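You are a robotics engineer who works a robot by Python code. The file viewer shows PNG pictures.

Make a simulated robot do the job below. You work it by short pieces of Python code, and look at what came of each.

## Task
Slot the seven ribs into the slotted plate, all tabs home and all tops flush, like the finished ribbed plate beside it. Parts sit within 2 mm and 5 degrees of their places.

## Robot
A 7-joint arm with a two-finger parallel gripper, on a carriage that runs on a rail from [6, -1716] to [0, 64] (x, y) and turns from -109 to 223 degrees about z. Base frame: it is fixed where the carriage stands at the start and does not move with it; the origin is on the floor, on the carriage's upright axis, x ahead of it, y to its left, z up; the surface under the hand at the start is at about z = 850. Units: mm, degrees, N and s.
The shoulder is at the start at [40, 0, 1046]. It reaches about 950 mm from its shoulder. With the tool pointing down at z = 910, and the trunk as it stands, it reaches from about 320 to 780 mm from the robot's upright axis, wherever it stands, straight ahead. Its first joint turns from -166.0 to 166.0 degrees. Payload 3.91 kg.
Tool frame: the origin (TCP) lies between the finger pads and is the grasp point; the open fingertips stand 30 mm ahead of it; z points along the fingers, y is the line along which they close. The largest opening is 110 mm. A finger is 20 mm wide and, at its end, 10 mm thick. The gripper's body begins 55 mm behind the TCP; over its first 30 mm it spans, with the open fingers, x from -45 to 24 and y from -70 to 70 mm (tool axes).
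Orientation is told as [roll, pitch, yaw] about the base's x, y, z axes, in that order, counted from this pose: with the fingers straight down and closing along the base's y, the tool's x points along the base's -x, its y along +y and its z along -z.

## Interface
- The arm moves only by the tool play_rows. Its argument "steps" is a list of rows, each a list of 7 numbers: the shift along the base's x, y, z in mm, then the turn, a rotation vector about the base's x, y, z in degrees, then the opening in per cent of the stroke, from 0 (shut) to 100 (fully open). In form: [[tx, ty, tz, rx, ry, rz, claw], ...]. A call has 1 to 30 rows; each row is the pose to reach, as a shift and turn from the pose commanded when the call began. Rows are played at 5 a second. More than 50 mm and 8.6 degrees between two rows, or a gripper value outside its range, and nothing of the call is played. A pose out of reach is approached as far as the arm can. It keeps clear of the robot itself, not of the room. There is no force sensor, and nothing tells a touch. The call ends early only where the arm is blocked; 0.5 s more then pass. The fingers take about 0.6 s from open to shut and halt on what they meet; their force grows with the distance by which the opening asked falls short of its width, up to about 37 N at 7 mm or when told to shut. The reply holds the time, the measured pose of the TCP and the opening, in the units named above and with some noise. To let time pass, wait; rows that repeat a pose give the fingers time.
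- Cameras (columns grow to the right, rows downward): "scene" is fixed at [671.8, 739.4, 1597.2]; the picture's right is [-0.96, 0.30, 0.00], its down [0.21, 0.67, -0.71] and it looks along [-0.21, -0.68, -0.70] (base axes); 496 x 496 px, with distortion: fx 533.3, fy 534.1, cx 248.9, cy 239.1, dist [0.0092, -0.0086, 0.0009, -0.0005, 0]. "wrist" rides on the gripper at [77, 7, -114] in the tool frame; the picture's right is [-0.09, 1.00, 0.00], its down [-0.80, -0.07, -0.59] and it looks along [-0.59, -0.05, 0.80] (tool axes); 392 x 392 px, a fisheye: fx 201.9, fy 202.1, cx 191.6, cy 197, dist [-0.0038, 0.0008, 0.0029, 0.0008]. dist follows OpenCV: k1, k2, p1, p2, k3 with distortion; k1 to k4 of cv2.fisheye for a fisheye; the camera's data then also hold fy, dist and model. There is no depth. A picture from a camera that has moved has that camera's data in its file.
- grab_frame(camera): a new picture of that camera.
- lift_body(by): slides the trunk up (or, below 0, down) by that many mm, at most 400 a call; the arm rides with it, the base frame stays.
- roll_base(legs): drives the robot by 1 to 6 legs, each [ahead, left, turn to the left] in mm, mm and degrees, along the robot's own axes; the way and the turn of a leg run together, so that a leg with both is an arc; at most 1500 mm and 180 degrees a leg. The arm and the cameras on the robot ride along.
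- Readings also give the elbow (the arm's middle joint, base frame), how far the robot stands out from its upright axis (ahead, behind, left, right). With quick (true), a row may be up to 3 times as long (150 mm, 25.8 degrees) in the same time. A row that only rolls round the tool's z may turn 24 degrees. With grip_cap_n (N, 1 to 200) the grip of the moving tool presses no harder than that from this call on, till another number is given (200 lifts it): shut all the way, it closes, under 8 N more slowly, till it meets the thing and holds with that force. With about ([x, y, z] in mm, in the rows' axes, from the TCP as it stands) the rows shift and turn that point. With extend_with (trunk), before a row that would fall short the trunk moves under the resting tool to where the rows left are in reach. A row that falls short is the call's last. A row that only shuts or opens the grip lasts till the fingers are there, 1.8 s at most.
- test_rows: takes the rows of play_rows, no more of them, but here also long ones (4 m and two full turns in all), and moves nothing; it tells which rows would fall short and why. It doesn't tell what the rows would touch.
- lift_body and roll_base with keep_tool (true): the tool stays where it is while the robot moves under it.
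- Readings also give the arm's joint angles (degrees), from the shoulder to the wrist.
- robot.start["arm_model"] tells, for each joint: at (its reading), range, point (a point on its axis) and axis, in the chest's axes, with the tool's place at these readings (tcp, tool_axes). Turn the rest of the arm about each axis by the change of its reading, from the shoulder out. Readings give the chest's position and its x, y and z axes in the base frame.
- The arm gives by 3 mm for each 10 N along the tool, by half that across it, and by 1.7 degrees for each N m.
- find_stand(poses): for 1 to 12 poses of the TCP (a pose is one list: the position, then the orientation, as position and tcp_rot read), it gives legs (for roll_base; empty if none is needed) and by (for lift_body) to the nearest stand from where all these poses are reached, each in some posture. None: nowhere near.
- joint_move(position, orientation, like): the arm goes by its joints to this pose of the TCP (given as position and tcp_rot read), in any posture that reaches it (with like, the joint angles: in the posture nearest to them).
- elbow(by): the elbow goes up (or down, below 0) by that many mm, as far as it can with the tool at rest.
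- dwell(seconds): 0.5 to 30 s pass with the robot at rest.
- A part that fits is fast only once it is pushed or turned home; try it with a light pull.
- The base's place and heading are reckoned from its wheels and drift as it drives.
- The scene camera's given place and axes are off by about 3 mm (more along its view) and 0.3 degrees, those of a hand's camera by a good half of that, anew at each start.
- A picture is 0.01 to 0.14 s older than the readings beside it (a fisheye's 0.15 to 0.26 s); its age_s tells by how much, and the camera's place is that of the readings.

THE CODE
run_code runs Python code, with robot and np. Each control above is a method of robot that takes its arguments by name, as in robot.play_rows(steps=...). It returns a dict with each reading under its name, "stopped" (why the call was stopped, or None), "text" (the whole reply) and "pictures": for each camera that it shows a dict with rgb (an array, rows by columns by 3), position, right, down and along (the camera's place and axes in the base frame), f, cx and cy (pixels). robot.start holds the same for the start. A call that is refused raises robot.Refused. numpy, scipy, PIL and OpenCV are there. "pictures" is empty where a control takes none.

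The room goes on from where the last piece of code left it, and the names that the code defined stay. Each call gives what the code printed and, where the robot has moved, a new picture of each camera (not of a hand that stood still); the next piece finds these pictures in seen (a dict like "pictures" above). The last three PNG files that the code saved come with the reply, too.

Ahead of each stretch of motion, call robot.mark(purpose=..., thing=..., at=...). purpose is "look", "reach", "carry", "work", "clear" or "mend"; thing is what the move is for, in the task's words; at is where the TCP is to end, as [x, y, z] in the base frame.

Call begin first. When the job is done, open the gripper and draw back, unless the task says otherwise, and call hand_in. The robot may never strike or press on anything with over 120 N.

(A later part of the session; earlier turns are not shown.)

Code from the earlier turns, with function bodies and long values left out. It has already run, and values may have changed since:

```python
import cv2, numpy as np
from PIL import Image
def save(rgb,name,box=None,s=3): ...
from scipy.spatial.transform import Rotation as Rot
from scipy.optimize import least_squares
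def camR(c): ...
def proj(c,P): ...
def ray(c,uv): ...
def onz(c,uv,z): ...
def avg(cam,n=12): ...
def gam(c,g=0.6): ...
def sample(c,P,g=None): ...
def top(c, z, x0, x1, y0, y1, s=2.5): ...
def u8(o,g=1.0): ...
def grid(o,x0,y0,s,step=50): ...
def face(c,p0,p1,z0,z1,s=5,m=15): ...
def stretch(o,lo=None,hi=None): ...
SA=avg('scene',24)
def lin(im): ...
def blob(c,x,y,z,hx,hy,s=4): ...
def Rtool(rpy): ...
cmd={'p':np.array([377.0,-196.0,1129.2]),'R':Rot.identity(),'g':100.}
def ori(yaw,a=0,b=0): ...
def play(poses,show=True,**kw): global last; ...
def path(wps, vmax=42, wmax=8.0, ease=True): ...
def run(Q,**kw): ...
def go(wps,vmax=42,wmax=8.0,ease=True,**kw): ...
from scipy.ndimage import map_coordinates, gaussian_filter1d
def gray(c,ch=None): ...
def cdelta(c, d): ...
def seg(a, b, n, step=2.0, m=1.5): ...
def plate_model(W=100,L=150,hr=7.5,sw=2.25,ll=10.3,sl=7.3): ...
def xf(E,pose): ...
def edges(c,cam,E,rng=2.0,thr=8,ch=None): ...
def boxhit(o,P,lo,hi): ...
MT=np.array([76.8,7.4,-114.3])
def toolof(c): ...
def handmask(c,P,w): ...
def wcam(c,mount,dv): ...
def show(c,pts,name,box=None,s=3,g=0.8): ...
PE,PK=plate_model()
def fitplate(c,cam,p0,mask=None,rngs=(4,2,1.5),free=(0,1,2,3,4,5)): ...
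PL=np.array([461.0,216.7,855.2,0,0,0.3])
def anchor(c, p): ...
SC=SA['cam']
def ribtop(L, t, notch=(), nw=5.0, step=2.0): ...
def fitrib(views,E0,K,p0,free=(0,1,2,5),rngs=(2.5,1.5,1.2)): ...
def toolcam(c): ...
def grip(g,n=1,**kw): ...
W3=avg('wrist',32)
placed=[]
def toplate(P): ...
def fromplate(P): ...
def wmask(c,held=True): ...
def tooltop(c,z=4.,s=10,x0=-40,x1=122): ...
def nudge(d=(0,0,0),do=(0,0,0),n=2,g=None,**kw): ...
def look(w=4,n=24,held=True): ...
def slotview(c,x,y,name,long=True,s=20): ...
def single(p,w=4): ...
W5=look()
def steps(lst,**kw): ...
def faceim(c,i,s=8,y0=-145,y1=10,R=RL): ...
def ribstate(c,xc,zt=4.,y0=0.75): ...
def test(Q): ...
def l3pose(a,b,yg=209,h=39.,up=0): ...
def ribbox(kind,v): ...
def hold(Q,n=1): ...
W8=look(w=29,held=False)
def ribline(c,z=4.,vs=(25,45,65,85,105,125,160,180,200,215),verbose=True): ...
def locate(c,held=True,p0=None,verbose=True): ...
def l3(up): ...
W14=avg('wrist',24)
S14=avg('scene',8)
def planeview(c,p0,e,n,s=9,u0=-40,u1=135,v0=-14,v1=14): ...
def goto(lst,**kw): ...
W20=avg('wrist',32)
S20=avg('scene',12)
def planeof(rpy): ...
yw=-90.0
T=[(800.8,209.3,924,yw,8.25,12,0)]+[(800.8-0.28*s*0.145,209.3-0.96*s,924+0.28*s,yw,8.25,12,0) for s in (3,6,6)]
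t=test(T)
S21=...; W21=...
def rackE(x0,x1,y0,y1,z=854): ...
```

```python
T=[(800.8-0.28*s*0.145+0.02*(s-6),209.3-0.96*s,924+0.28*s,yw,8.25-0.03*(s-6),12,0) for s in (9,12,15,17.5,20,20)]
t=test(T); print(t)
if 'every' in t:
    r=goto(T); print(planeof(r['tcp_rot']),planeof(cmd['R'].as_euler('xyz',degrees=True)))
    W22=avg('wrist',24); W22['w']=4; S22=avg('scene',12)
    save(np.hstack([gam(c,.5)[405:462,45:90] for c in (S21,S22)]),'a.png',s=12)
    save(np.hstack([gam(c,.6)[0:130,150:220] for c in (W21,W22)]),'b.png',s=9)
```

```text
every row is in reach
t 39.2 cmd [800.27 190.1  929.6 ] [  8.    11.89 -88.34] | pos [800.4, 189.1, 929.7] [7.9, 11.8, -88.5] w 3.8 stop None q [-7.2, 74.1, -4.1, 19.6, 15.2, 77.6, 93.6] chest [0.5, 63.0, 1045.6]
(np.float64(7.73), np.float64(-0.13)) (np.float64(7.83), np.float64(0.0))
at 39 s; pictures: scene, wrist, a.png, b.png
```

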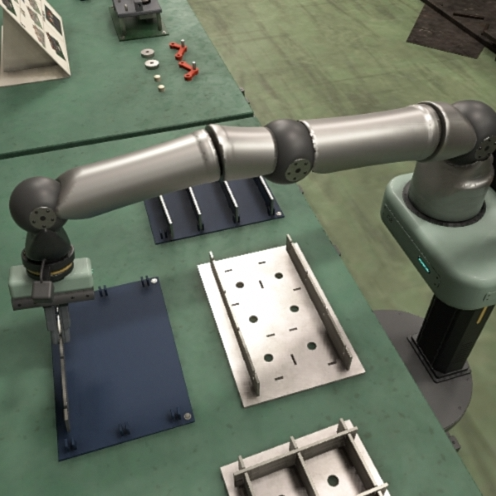

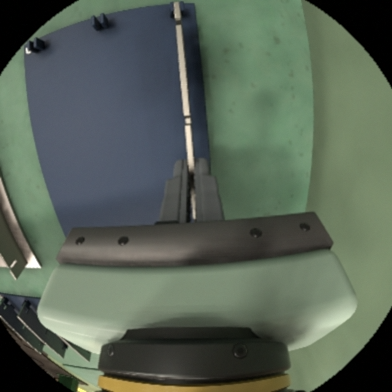

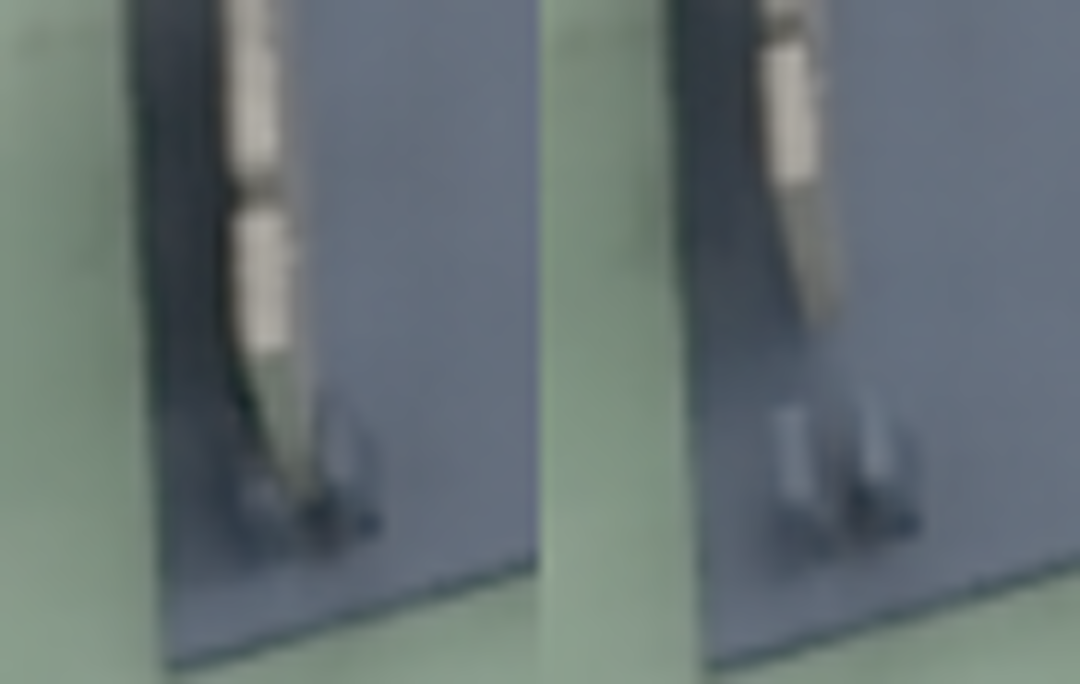

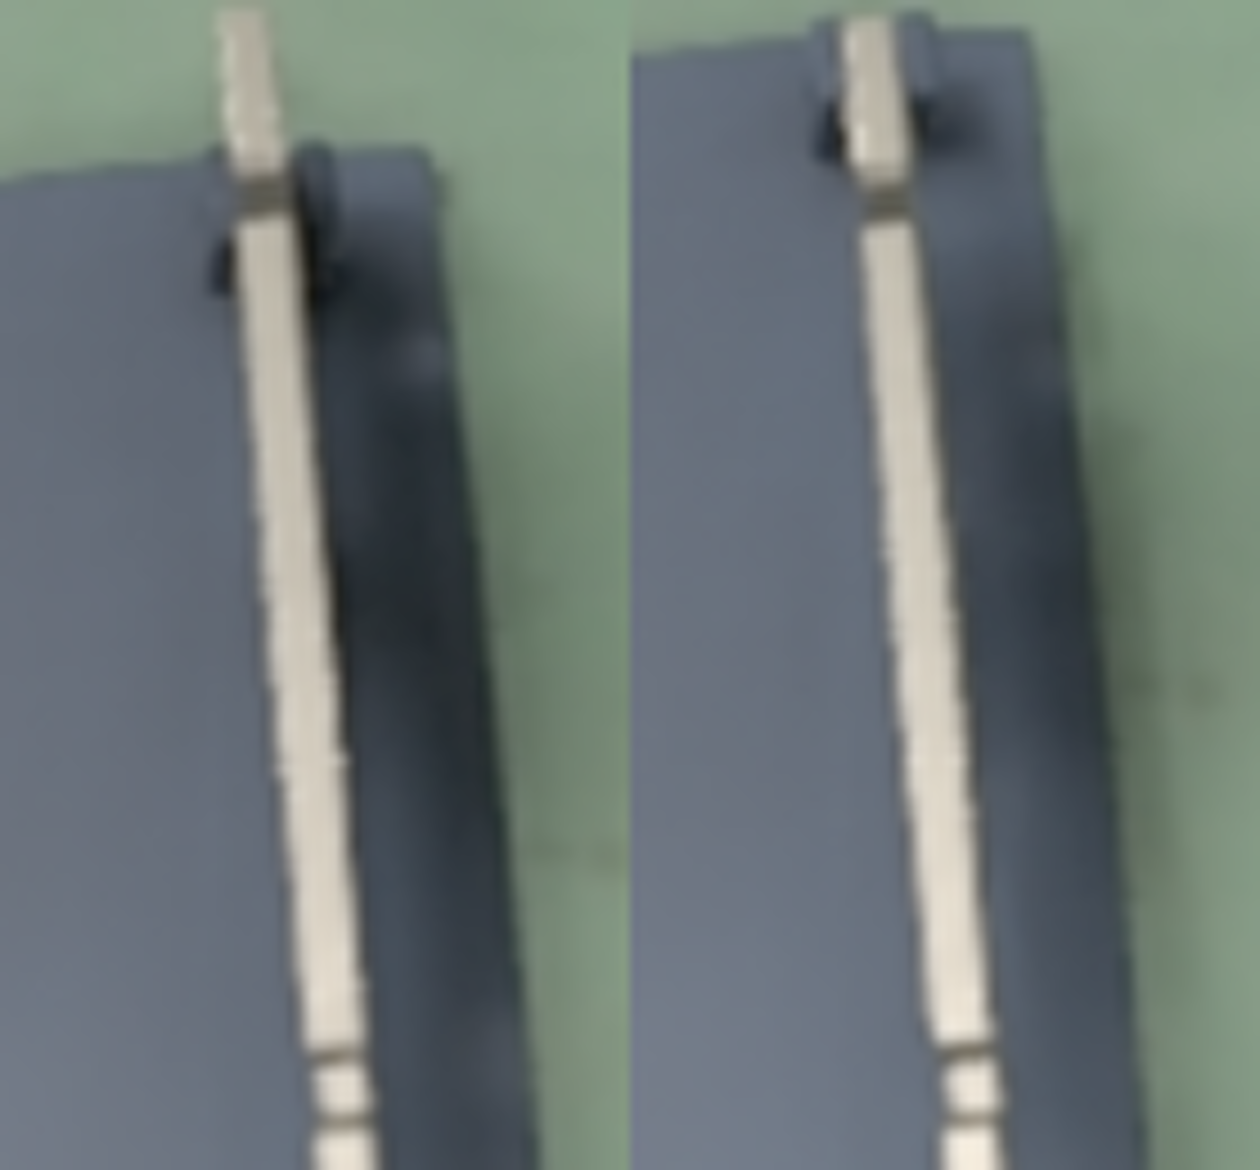

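```python
robot.mark(purpose="carry",thing="third long rib",at=[459.2,206.4,911])
of=(-89.8,0,15.7)
Q=path([((795,190,946),(-90,7.8,12.3),0),((765,194,974),(-90,6.5,13.3),0),((500,205,976),(-89.8,.4,15.6),0),((459.2,206.4,950),of,0),((459.2,206.4,922),of,0)],vmax=36)
Q=np.vstack([Q[:-1],Q[-1]+[0,0,2,0,0,0,0],Q[-1],Q[-1]]); t=test(Q); print(len(Q),t)
if 'every' in t:
    run(Q)
    W23=avg('wrist',48); W23['w']=4; S23=avg('scene',16)
    save(gam(W23,.9),'a.png',(40,0,340,240),5)
    save(gam(S23,.8),'b.png',(200,230,350,420),7)
```

```text
16 every row is in reach
t 42.5 cmd [459.2 206.4 922. ] [  0.06  15.7  -89.79] | pos [459.2, 207.2, 922.9] [-0.1, 15.5, -89.7] w 3.8 stop None q [-10.3, 22.5, 1.8, 120.2, 24.7, 36.9, 81.7] chest [0.5, 63.1, 1045.6]
at 43 s; pictures: scene, wrist, a.png, b.png
```

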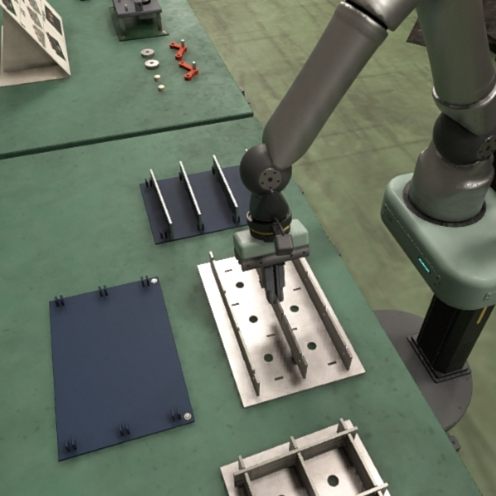

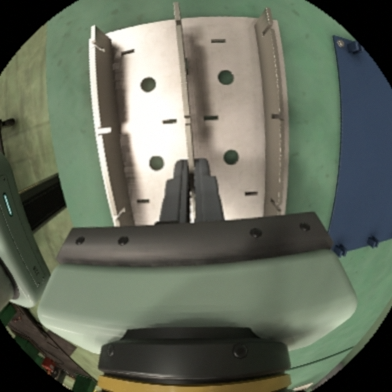

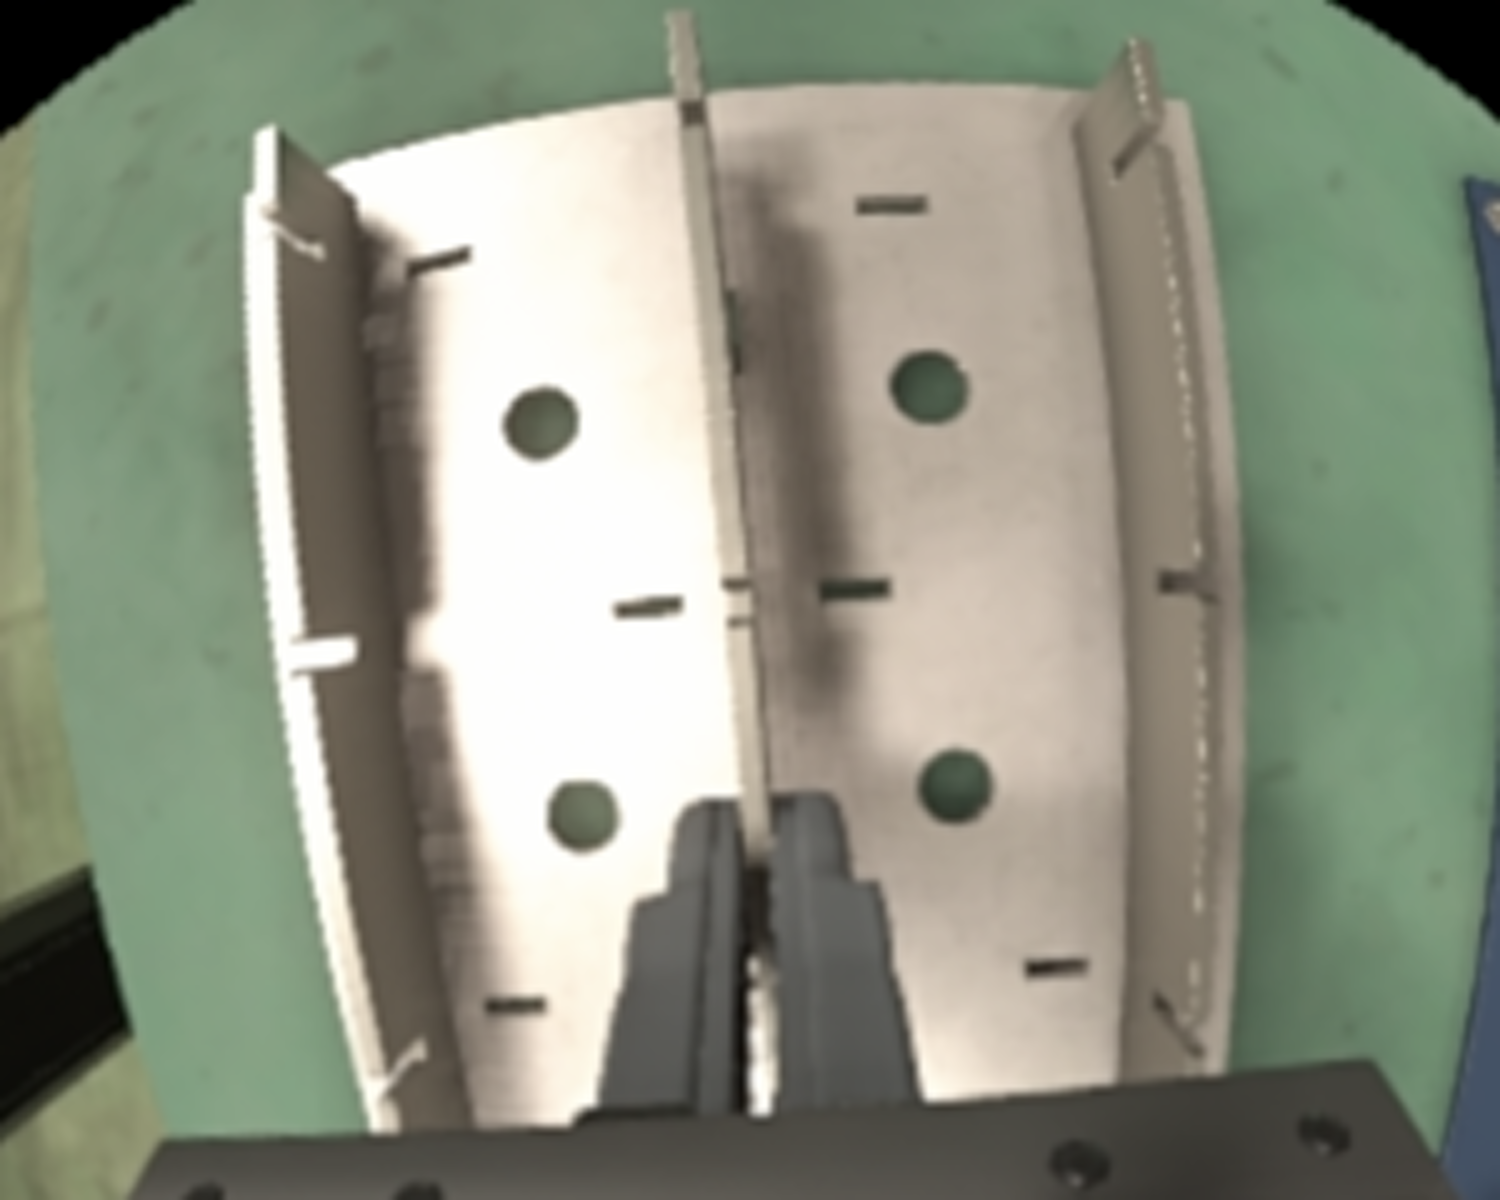

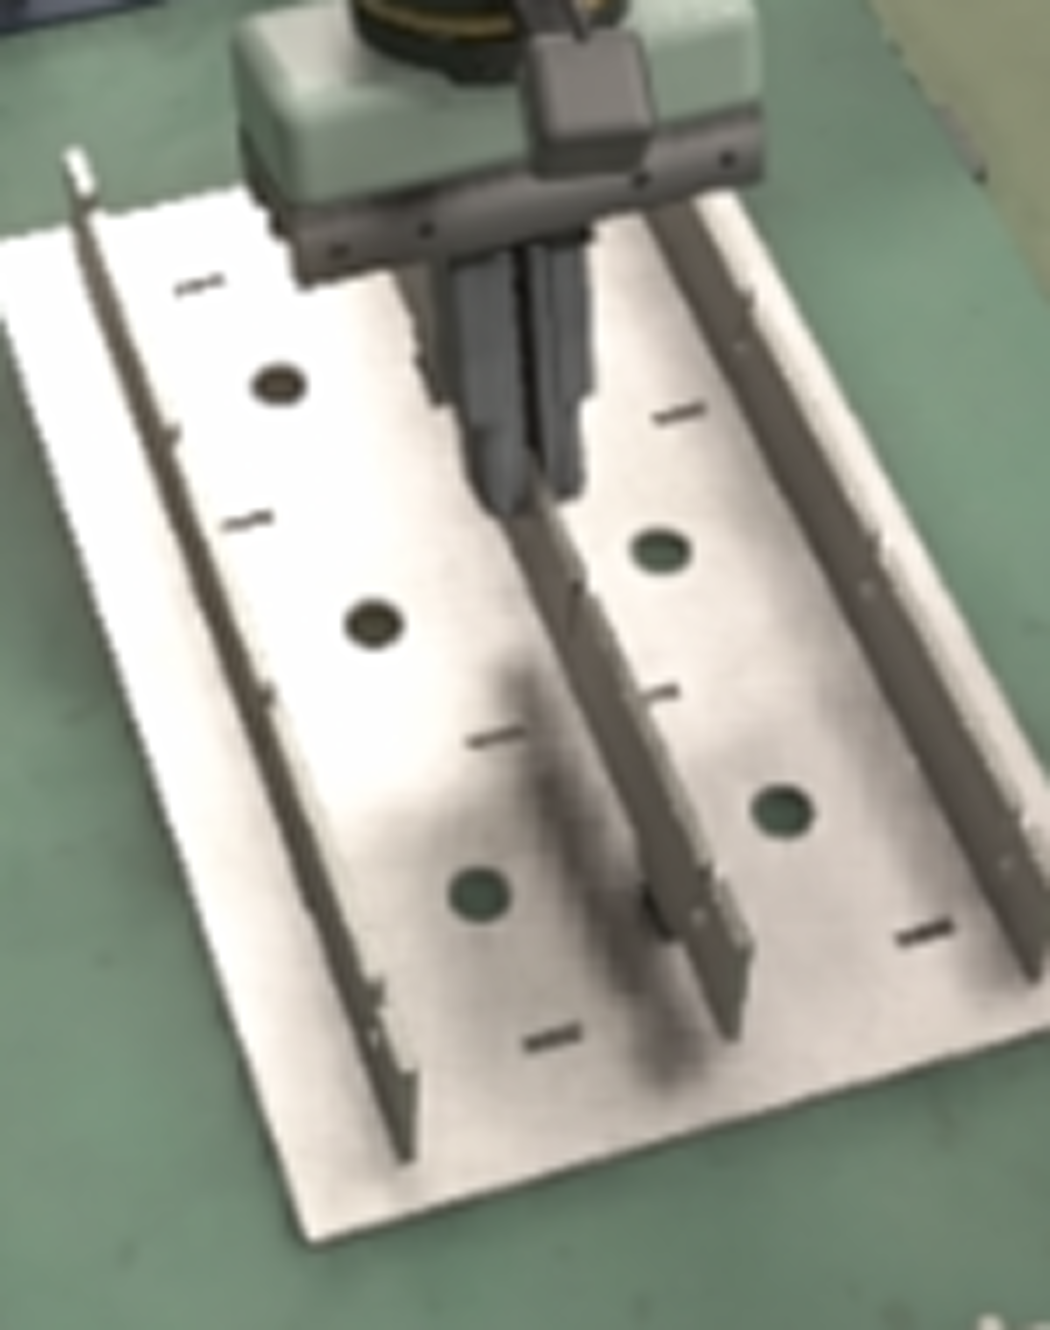

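```python
HELD={'pitch':15.7}
def wmask(c,held=True):
    def f(P):
        m=handmask(c,P,c['w'])
        p,Rt=toolof(c)
        if held:
            Rb=Rot.from_euler('y',-HELD['pitch'],degrees=True).as_matrix()   # rib axes in tool frame
            m|=boxhit(MT@Rb,(P-p)@Rt@Rb,(-170,-3.5,2),(170,6,62))
        for lo,hi in placed: m|=boxhit(toplate(c['position']),toplate(P),lo,hi)
        return m
    return f
locate(W23)
show(W23,[(W23['pts'],(255,0,0))],'c.png',(70,0,310,240),5,1)
def pview(cam,z,x0,x1,y0,y1,s=8):
    Y,X=np.meshgrid(np.arange(y0,y1,1/s),np.arange(x0,x1,1/s))
    return sample(cam,fromplate(np.stack([X,Y,np.full_like(X,z)],-1).reshape(-1,3)).reshape(X.shape+(3,)))
def fview(cam,x,y0,y1,z0,z1,s=8):
    Y,Z=np.meshgrid(np.arange(y0,y1,1/s),np.arange(z1,z0,-1/s))
    return sample(cam,fromplate(np.stack([np.full_like(Y,x),Y,Z],-1).reshape(-1,3)).reshape(Y.shape+(3,)))
def ticks(o,v0,s,vals,axis):
    o=np.ascontiguousarray(o)
    for v in vals:
        k=int(round((v-v0)*s))
        if axis==1: cv2.line(o,(k,0),(k,25),(255,0,0),1); cv2.line(o,(k,o.shape[0]-25),(k,o.shape[0]),(255,0,0),1)
        else:
            for u in range(0,o.shape[1],200): cv2.line(o,(u,k),(u+20,k),(255,0,0),1)
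    return o
S23['cam']=dict(SC,img=S23['img'],rgb=S23['rgb'])
a=ticks(ticks(u8(pview(W23['cam'],51,-10,10,-10,155,9)),-10,9,(36.5,43.5,116.5,123.5,140),1),-10,9,(-2,2),0)
b=ticks(ticks(u8(pview(W23['cam'],0,-10,10,-10,155,9)),-10,9,(84.7,105.3),1),-10,9,(-2.25,2.25),0)
Image.fromarray(np.vstack([a,b])).save('a.png')
a=ticks(ticks(u8(fview(S23['cam'],2,-10,155,-5,65,9),.8),-10,9,(40,85,105,120,140),1),-65,9,(-51,-11,-6),0)
b=ticks(ticks(u8(fview(S23['cam'],-73,-10,155,-16,54,9),.8),-10,9,(40,120,140),1),-54,9,(-40,0),0)
Image.fromarray(np.vstack([a,b])).save('b.png')
```

```text
plate fit [460.37 214.51 854.7   -0.36   0.02   0.3 ] [ 0.28 -0.08  0.28] 0.163 246 | tool [459.77 208.5  922.08] [ -0.08  15.88 -89.61] in plate [-1.28 -8.19 66.88]
at 43 s; pictures: c.png, a.png, b.png
```

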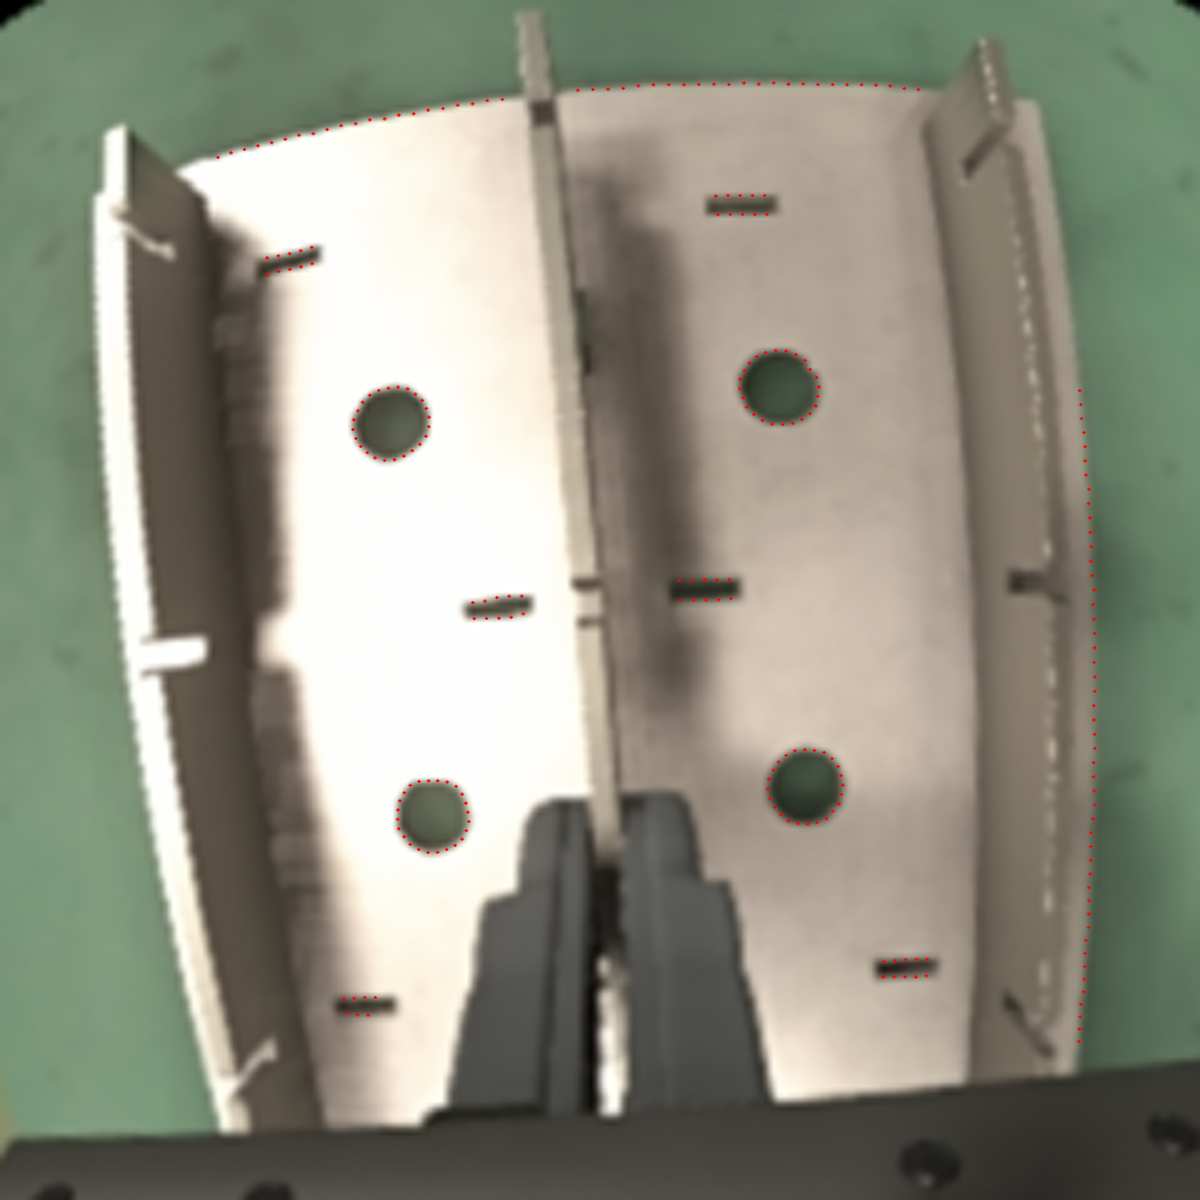

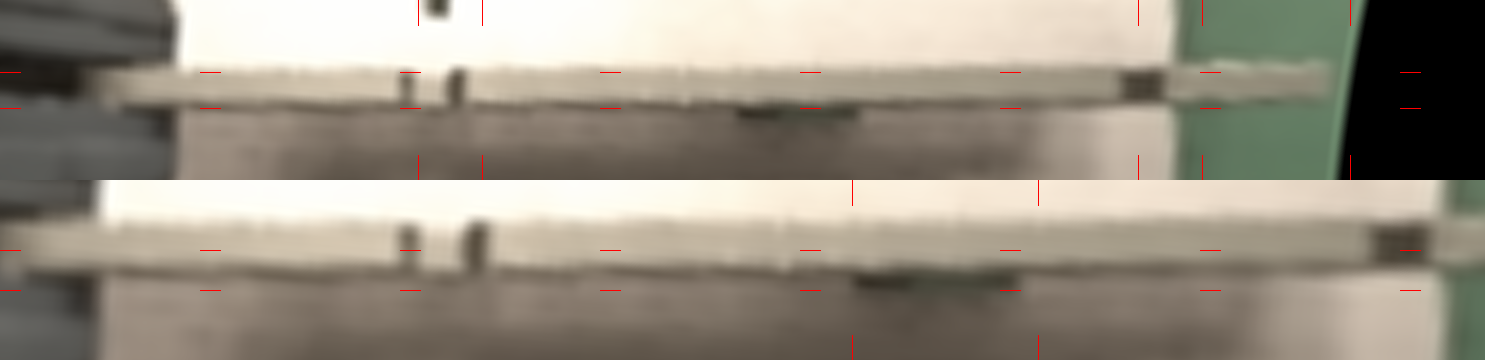

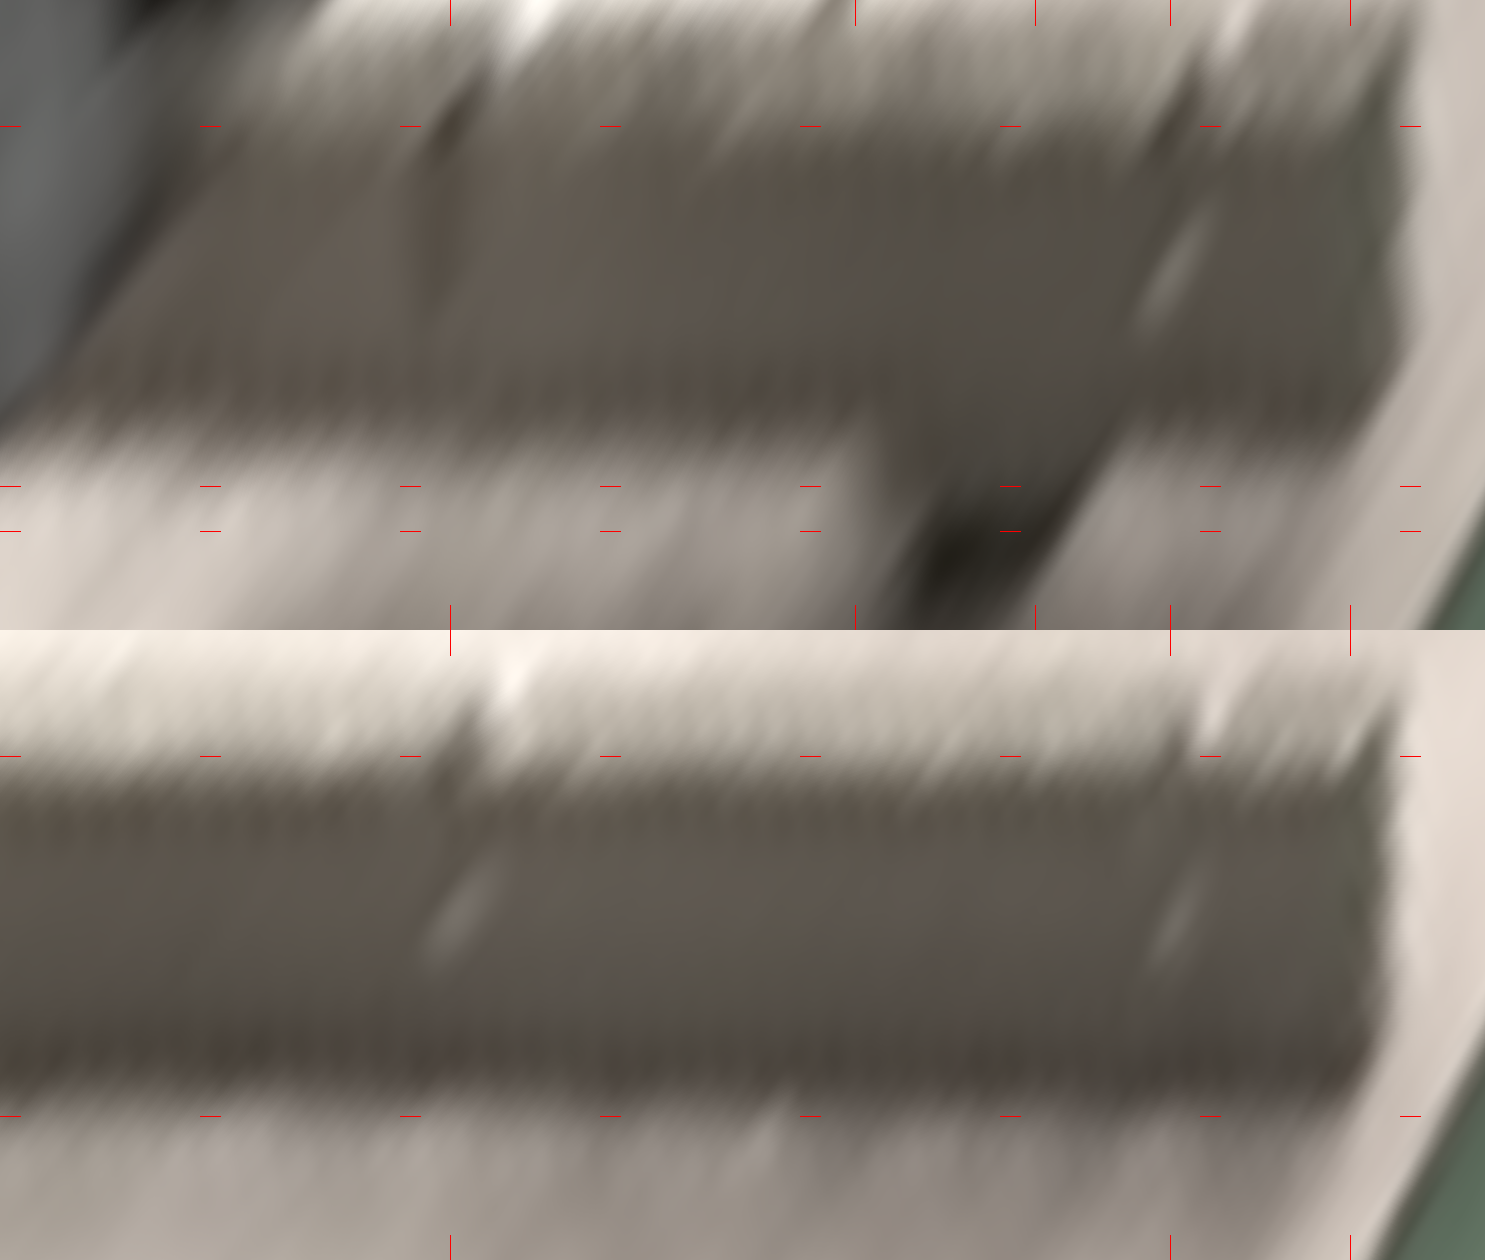

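```python
def face_edges(cam,x,ys,zb,zt):
    out=[]
    for y in ys:
        o=fview(cam,x,y-8,y+8,zb-12,zt+12,5).mean((1,2)); zs=np.arange(zt+12,zb-12,-.2); g=np.gradient(gaussian_filter1d(o,4))
        i=np.argmin(np.where(abs(zs-zt)<9,g,9)); j=np.argmax(np.where(abs(zs-zb)<9,g,-9)); out.append((y,zs[i],zs[j]))
    return np.array(out)
print(face_edges(S23['cam'],2,(-110,-95,10,25,55,68,128),13,51).T)
print(face_edges(S23['cam'],-73,(-60,-20,0,20,60,80,100,128),0,40).T)
print(face_edges(S23['cam'],77,(-100,-60,-20,0,20,60,80,100),0,40).T)
Image.fromarray(ticks(u8(fview(S23['cam'],2,-150,155,-5,65,5),.8),-65,5,(-51,-11,-6),0)).save('b.png')
xs=np.arange(-10,10,1/9)
for y in (15,25,55,70,95,108,131):
    o=pview(W23['cam'],51,-10,10,y-5,y+5,9).mean((1,2)); g=np.gradient(o)
    i=np.argmax(np.where((xs>-4)&(xs<-1),abs(g),-9)); j=np.argmin(np.where((xs>0.5)&(xs<3),g,9)); k=np.argmax(np.where((xs>xs[j])&(xs<4),g,-9)); print(y,xs[i].round(2),xs[j].round(2),xs[k].round(2))
print(toplate(W23['cam']['position']))
```

```text
[[-110.   -95.    10.    25.    55.    68.   128. ]
 [  58.4   52.6   50.8   53.    60.    60.    60. ]
 [   5.4   11.2   14.4   14.4   14.4   14.    13.8]]
[[-60.  -20.    0.   20.   60.   80.  100.  128. ]
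 [ 39.6  39.   39.   39.   39.   39.   39.   39.6]
 [  0.4  -0.    0.8   1.4   0.4   0.6   0.4   0.4]]
[[-100.   -60.   -20.     0.    20.    60.    80.   100. ]
 [  36.8   39.6   39.2   40.4   39.6   40.2   40.8   40.8]
 [   2.     3.2    1.     4.2    3.6    0.8    3.2    3.4]]
15 -2.22 1.22 2.44
25 -2.44 1.11 2.56
55 -2.56 1.22 2.33
70 -2.44 1.33 3.0
95 -2.67 0.89 2.22
108 -2.78 0.78 2.11
131 -3.22 0.89 2.11
[  6.23  34.41 197.82]
at 43 s; pictures: b.png
```

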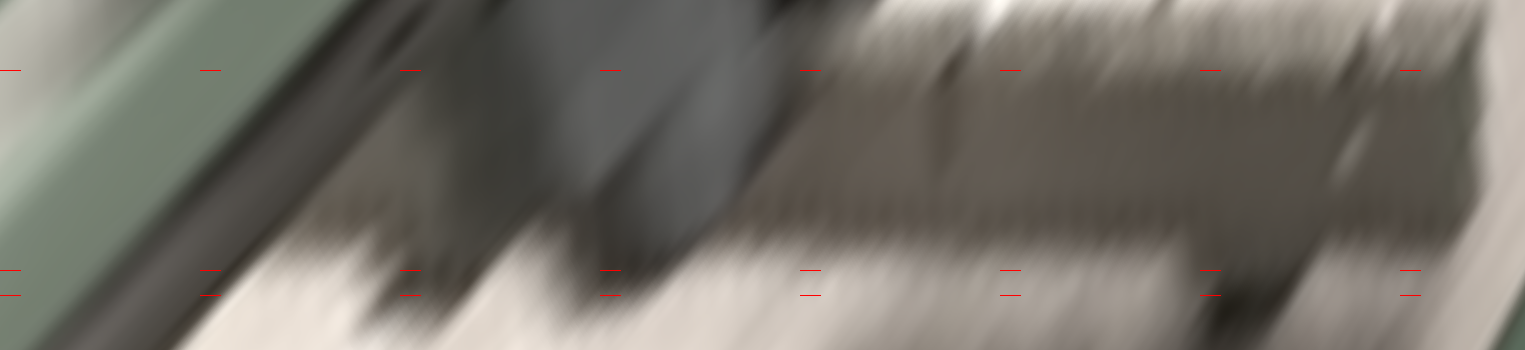

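```python
def dip(s,pr,s0,h=5):
    m=abs(s-s0)<h; b=(abs(s-s0)>=h)&(abs(s-s0)<h+4); k=np.polyfit(s[b],pr[b],1); w=np.clip(1-pr[m]/np.polyval(k,s[m])-.08,0,None); return (w*s[m]).sum()/w.sum()
def sprof(c,p,th,name=None):
    # profile along the top line in the scene picture; p = top centre, th = pitch (deg, +y end up), yaw in p[3]
    s=np.arange(-70,155,.2); v=np.arange(-6,6.01,.2); V,S_=np.meshgrid(v,s,indexing='ij')
    P=np.stack([p[0]+V-S_*np.radians(p[3]),p[1]+S_*np.cos(np.radians(th)),p[2]+S_*np.sin(np.radians(th))],-1)
    o=sample(dict(SC,img=c['img']),P); pr=o[abs(v)<1.3].mean((0,2)); return s,pr,o,P[30]
outs=[]
for nm,c,p,th,guess in (('S14',S14,(810.7,219.5,899.3,.25),0,(40,120)),('SA',SA,(810.7,219.5,899.3,.25),0,(-40,40,120)),('S22',S22,(804.3,198.7,913,-.3),-3.7,(-40,40,120))):
    s,pr,o,P=sprof(c,p,th); outs.append(u8(o,.7)); g=np.gradient(gaussian_filter1d(pr,3))
    print(nm,[round(dip(s,pr,dip(s,pr,k)),2) for k in guess],'end',s[np.argmin(np.where(abs(s-140)<6,g,9))].round(2))
Image.fromarray(np.vstack(outs)).resize((1500,244)).save('a.png')
b=np.radians(15.7); eb=np.array([np.cos(b),0,np.sin(b)]); 
t0=np.array([8.8*np.cos(b)-14.8*np.sin(b),0,8.8*np.sin(b)+14.8*np.cos(b)]); print(t0)
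Image.fromarray(np.vstack([u8(planeview(c,t0,eb,(0,1,0),s=9,u0=-10,u1=150,v0=-8,v1=10),.8) for c in (W21,W22,W23)])).save('b.png')
for c in (W21,W22,W23):
    o=planeview(c,t0,eb,(0,1,0),s=10,u0=-10,u1=150,v0=0,v1=2).mean((0,2)); u=np.arange(150,-10,-.1); g=np.gradient(gaussian_filter1d(o,2))
    f=lambda a,b_,sg: u[np.argmax(np.where((u>a)&(u<b_),sg*g,-99))].round(2)
    print('end',f(133,144,1),'n120',f(117,123,-1),f(111,117,1),'n40',f(40,44,-1),f(31,35.5,1))
```

```text
S14 [np.float64(40.68), np.float64(120.31)] end 139.4
SA [np.float64(-40.21), np.float64(39.82), np.float64(119.74)] end 139.4
S22 [np.float64(-41.3), np.float64(40.21), np.float64(120.38)] end 139.6
[ 4.47  0.   16.63]
end 138.2 n120 118.5 113.6 n40 40.3 33.3
end 138.2 n120 117.5 113.4 n40 40.9 33.7
end 138.2 n120 117.6 113.0 n40 40.9 33.7
at 43 s; pictures: a.png, b.png
```

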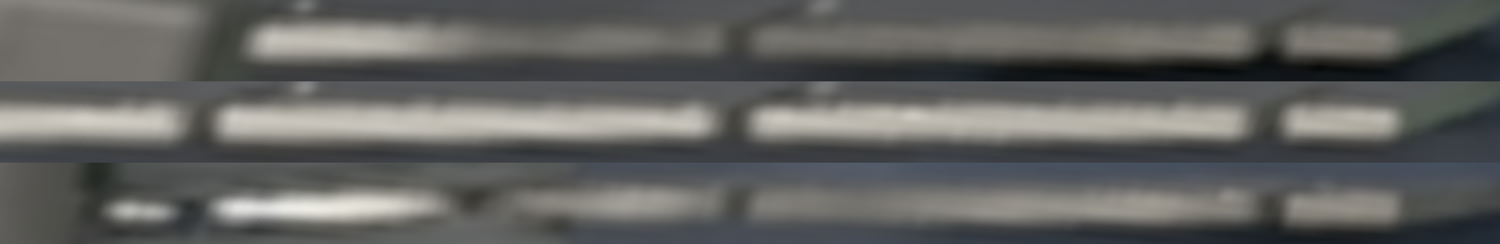

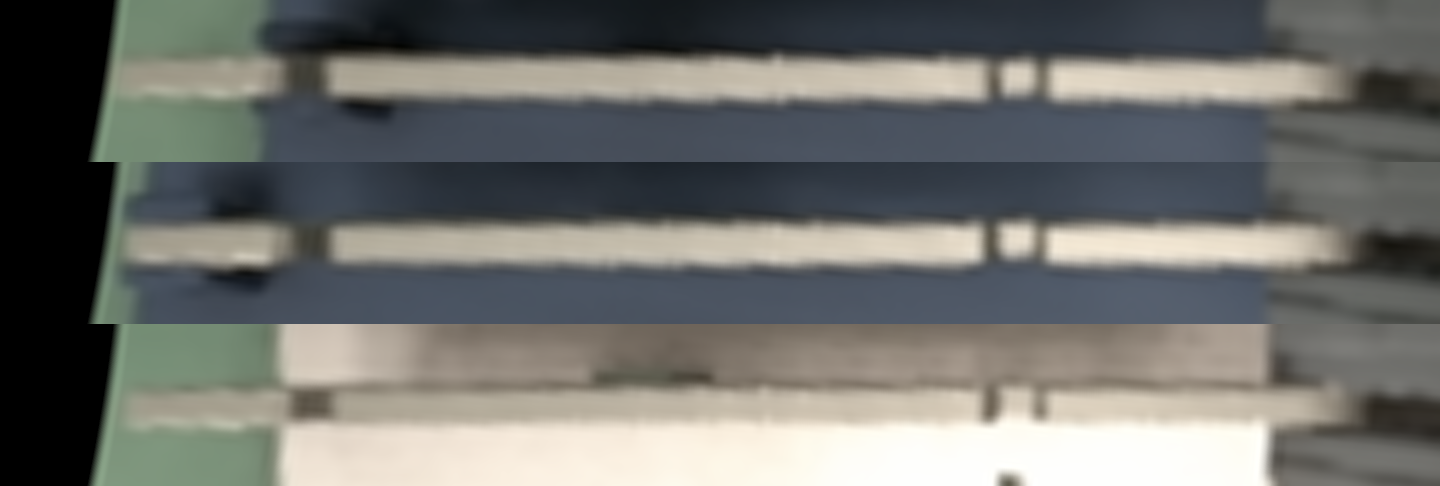

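```python
RP=Rot.from_rotvec(PL[3:],degrees=True)
def toolT(c):
    t,Rt=c['tool']; return toplate(t),RP.inv()*Rot.from_matrix(Rt)
def set_inhand(c,pos,rv):
    t,R=toolT(c); HELD['p']=R.inv().apply(np.array(pos)-t); HELD['R']=R.inv()*Rot.from_rotvec(rv,degrees=True)
def ribpose(c,verbose=True):
    t,R=toolT(c); p=t+R.apply(HELD['p']); Rr=R*HELD['R']; tab=p+Rr.apply([0,0,-45])
    if verbose: print('rib top',p,'tab level',tab,'rot',Rr.as_rotvec(degrees=True))
    return p,Rr,tab
def to_o(R):
    e=R.as_euler('YXZ',degrees=True); y=e[2]; y+=360*round((cmd['o'][0]-y)/360); return np.array([y,-e[0],e[1]])
def aim(c,top,rot=True,gain=1.):
    # command that puts the rib's top centre at 'top' (plate frame), square to the plate
    t,R=toolT(c); Rd=HELD['R'].inv() if rot else R
    td=np.array(top,float)-Rd.apply(HELD['p'])
    if not rot: td+=np.array([0,0,-45.])-(Rd*HELD['R']).apply([0,0,-45.])
    dR=RP*Rd*R.inv()*RP.inv()
    return np.r_[cmd['p']+RP.apply(td-t),to_o(dR*cmd['R']),cmd['g']]
set_inhand(W23,(-0.45,-1.9,51.6),(-0.5,0.9,0.27)); ribpose(W23)
A=aim(W23,(0,0,46.8)); a0=np.r_[cmd['p'],cmd['o'],cmd['g']]; print(A,A-a0)
run([a0+(A-a0)*[.8,.8,.55,.8,.8,.8,0],A,A,A])
W24=look(n=32); ribpose(W24); S24=avg('scene',12); S24['cam']=dict(SC,img=S24['img'],rgb=S24['rgb'])
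a=ticks(ticks(u8(pview(W24['cam'],46.8,-10,10,-10,155,9)),-10,9,(36.5,43.5,116.5,123.5,140),1),-10,9,(-2,2),0)
b=ticks(ticks(u8(pview(W24['cam'],0,-10,10,-10,155,9)),-10,9,(84.7,105.3),1),-10,9,(-2.25,2.25),0)
Image.fromarray(np.vstack([a,b])).save('a.png')
print(face_edges(S24['cam'],2,(10,25,55,68,128),7,47).T)
Image.fromarray(ticks(u8(fview(S24['cam'],2,-150,155,-10,60,5),.8),-60,5,(-46.8,-6.8,-1.8),0)).save('b.png')
```

```text
rib top [-0.45 -1.9  51.6 ] tab level [-1.16 -2.29  6.61] rot [-0.5   0.9   0.27]
[459.37 208.17 917.13 -90.09   0.98  16.2    0.  ] [ 0.17  1.77 -4.87 -0.29  0.98  0.5   0.  ]
t 43.4 cmd [459.37 208.17 917.13] [  0.99  16.2  -89.81] | pos [459.0, 208.4, 915.9] [1.1, 16.0, -89.6] w 3.8 stop None q [-9.8, 22.7, 2.5, 121.0, 26.1, 34.7, 80.5] chest [0.4, 63.1, 1045.6]
plate fit [458.83 214.7  855.23  -0.37   0.33   0.31] [ 0.24 -0.07  0.32] 0.172 269 | tool [460.   210.58 916.32] [  1.29  16.31 -89.64] in plate [-1.03 -6.12 61.12]
rib top [ 0.19  0.28 45.91] tab level [0.53 0.23 0.91] rot [-0.07 -0.42 -0.14]
[[ 10.   25.   55.   68.  128. ]
 [ 43.2  51.4  54.4  56.   53.2]
 [  3.8   5.2   2.6   2.2  -1.8]]
at 43 s; pictures: scene, wrist, a.png, b.png
```

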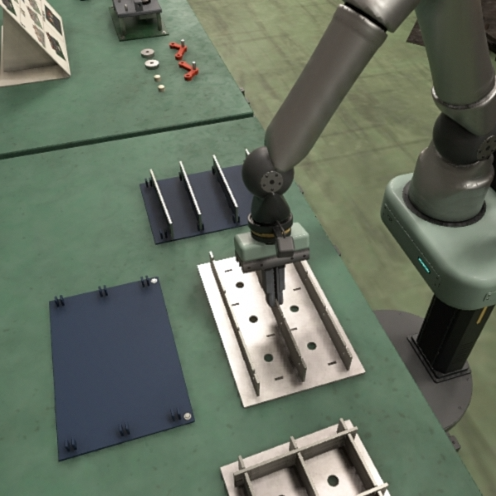

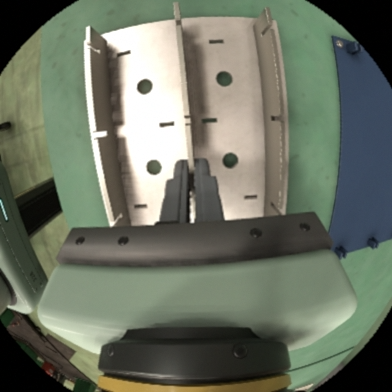

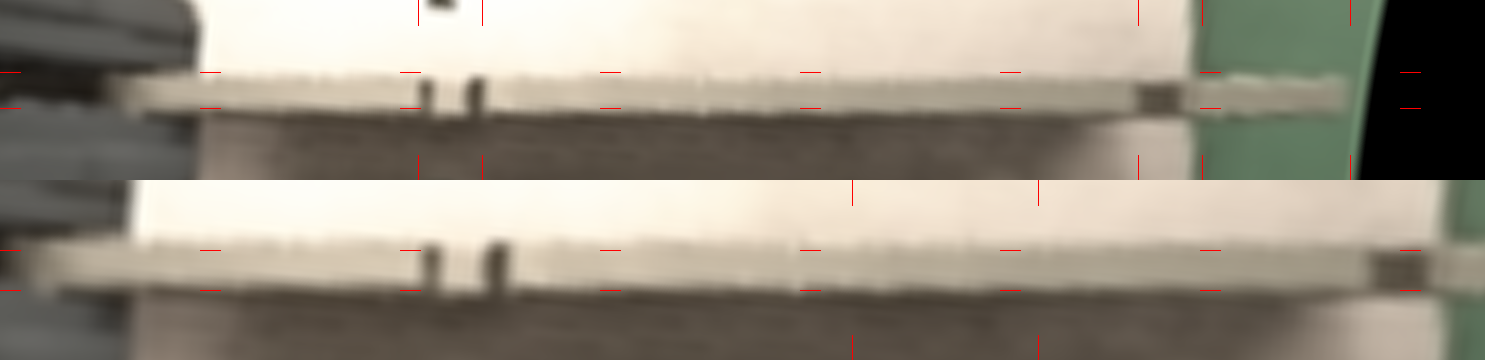

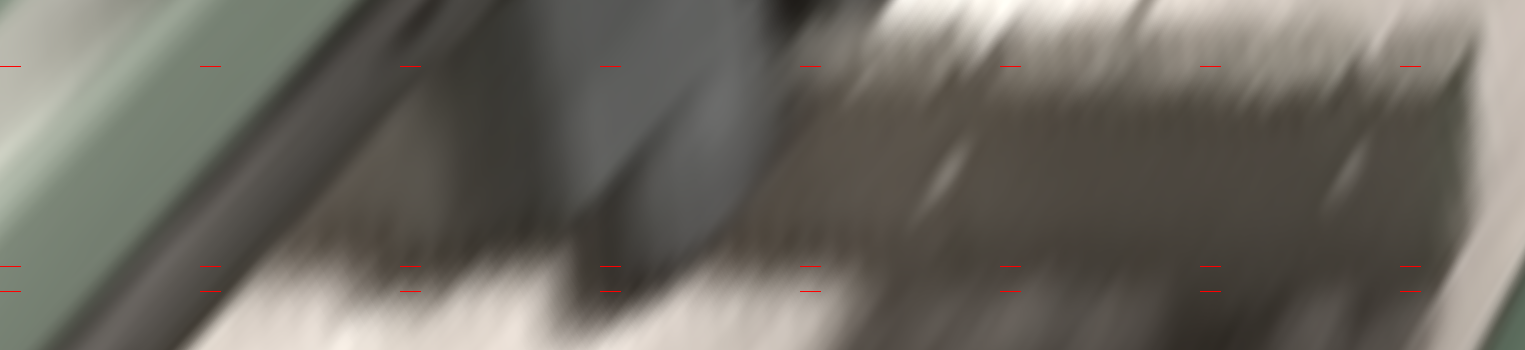

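```python
d=np.array([-0.55,-0.2,0,0.12]); z=np.array([0,0,1,0])
steps([d,d-1.2*z,d-2.6*z,d-4*z,d-4*z])
W25=look(); p,Rr,tab=ribpose(W25)
if tab[2]<-1.8:
    robot.mark(purpose="work",thing="third long rib",at=[458.8,208,910])
    steps([(0,0,-2.5),(0,0,-5.5),(0,0,-5.5)])
    W26=look(); ribpose(W26)
    Image.fromarray(np.vstack([u8(planeview(c,t0,eb,(0,1,0),s=9,u0=-10,u1=150,v0=-8,v1=10),.8) for c in (W24,W25,W26)])).save('a.png')
```

```text
t 44.6 cmd [458.82 207.97 913.13] [  1.03  16.2  -89.68] | pos [459.7, 208.4, 913.9] [1.1, 15.9, -89.6] w 3.8 stop None q [-9.7, 23.0, 2.6, 121.3, 26.2, 34.2, 80.3] chest [0.4, 63.0, 1045.5]
plate fit [459.74 214.47 854.54  -0.01   0.22   0.35] [ 0.05 -0.09  0.34] 0.19 191 | tool [459.15 210.72 914.06] [  1.17  15.93 -89.65] in plate [-1.88 -5.97 58.86]
rib top [-0.69  0.33 43.61] tab level [-0.45 -0.02 -1.39] rot [-0.45 -0.31 -0.12]
at 45 s; pictures: scene, wrist
```

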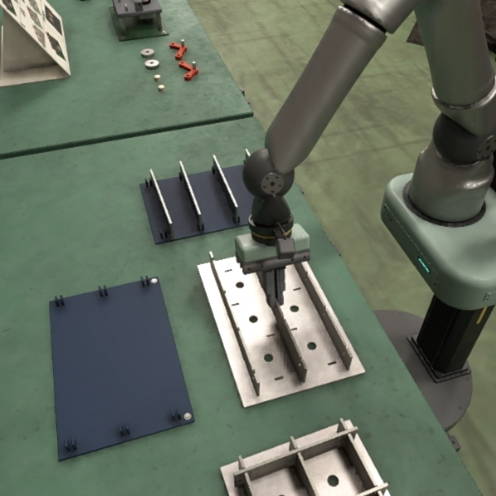

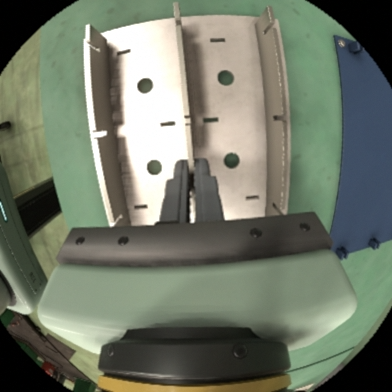

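```python
PK0=PK.copy()
def refit(c,kinds=(0,1,2,3,4),prior=None):
    cam=c['cam']; p=PL.copy(); mask=wmask(dict(c['cam'],w=c['w']),True)
    E=xf(PE,p); m,n,ok,b=edges(c,cam,E,1.5); ok&=~mask(E[:,:3]); ok&=np.isin(PK,kinds)
    grp=np.where(PK==2,(PE[:,0]>0)*1,np.where(PK>2,2+(PE[:,0]>0),4))
    def res(x):
        return np.r_[((proj(cam,xf(PE[ok],x[:6])[:,:3])-m[ok])*n[ok]).sum(1)+x[6:][grp[ok]],(x[6:]-[0,0,.3,.3,.3])*.5]
    r=least_squares(res,np.r_[p,np.zeros(5)],loss='soft_l1',f_scale=.2); o=dict(c); o['cam']=anchor(cam,r.x[:6]); o['tool']=toolof(o['cam'])
    return o,r.x[6:]
for nm,c in (('23',W23),('24',W24),('25',W25)):
    for kinds in ((0,1,2,3,4),(1,2,3,4),(2,3,4)):
        o,bi=refit(c,kinds); print(nm,kinds,bi,end=' '); ribpose(o)
show(W25,[(W25['pts'],(255,0,0))],'c.png',(70,0,310,240),5,1)
Image.fromarray(np.vstack([ticks(ticks(u8(pview(c['cam'],zz,-10,10,-10,155,9)),-10,9,(36.5,43.5,116.5,123.5,140),1),-10,9,(-2,2),0) for c,zz in ((W24,45.9),(W25,43.3))]+[u8(planeview(c,t0,eb,(0,1,0),s=9,u0=-15,u1=150,v0=-8,v1=10),.8)[:,:1485] for c in (W24,W25)])).save('a.png')
S25=avg('scene',12); S25['cam']=dict(SC,img=S25['img'],rgb=S25['rgb'])
Image.fromarray(np.vstack([ticks(u8(fview(c['cam'],2,-150,155,-10,60,5),.8),-60,5,(-45,-5,0),0) for c in (S24,S25)])).save('b.png')
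```

```text
23 (0, 1, 2, 3, 4) [-0.03 -0.13  0.32  0.24  0.28] rib top [-0.47 -1.89 51.59] tab level [-1.17 -2.29  6.59] rot [-0.51  0.89  0.27]
23 (1, 2, 3, 4) [-0.03 -0.12  0.32  0.23  0.09] rib top [-0.48 -1.63 51.79] tab level [-1.15 -2.22  6.8 ] rot [-0.75  0.85  0.28]
23 (2, 3, 4) [-0.04 -0.12  0.32  0.23  0.3 ] rib top [-0.32 -1.58 51.81] tab level [-1.12 -2.21  6.82] rot [-0.8   1.02  0.26]
24 (0, 1, 2, 3, 4) [-0.01 -0.11  0.36  0.27  0.22] rib top [ 0.41  0.3  45.99] tab level [0.56 0.22 0.99] rot [-0.1  -0.2  -0.09]
24 (1, 2, 3, 4) [-0.01 -0.11  0.36  0.28  0.1 ] rib top [ 0.35  0.43 46.1 ] tab level [0.56 0.24 1.11] rot [-0.23 -0.27 -0.09]
24 (2, 3, 4) [-0.02 -0.11  0.36  0.28  0.3 ] rib top [ 0.46  0.45 46.12] tab level [0.57 0.25 1.12] rot [-0.26 -0.14 -0.1 ]
25 (0, 1, 2, 3, 4) [-0.03 -0.13  0.41  0.29  0.05] rib top [-0.67  0.32 43.62] tab level [-0.44 -0.03 -1.38] rot [-0.45 -0.3  -0.11]
25 (1, 2, 3, 4) [-0.03 -0.13  0.41  0.29  0.05] rib top [-0.67  0.32 43.62] tab level [-0.44 -0.03 -1.38] rot [-0.45 -0.3  -0.11]
25 (2, 3, 4) [-0.03 -0.13  0.41  0.29  0.3 ] rib top [-0.64  0.34 43.62] tab level [-0.44 -0.03 -1.37] rot [-0.47 -0.26 -0.11]
at 45 s; pictures: c.png, a.png, b.png
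```

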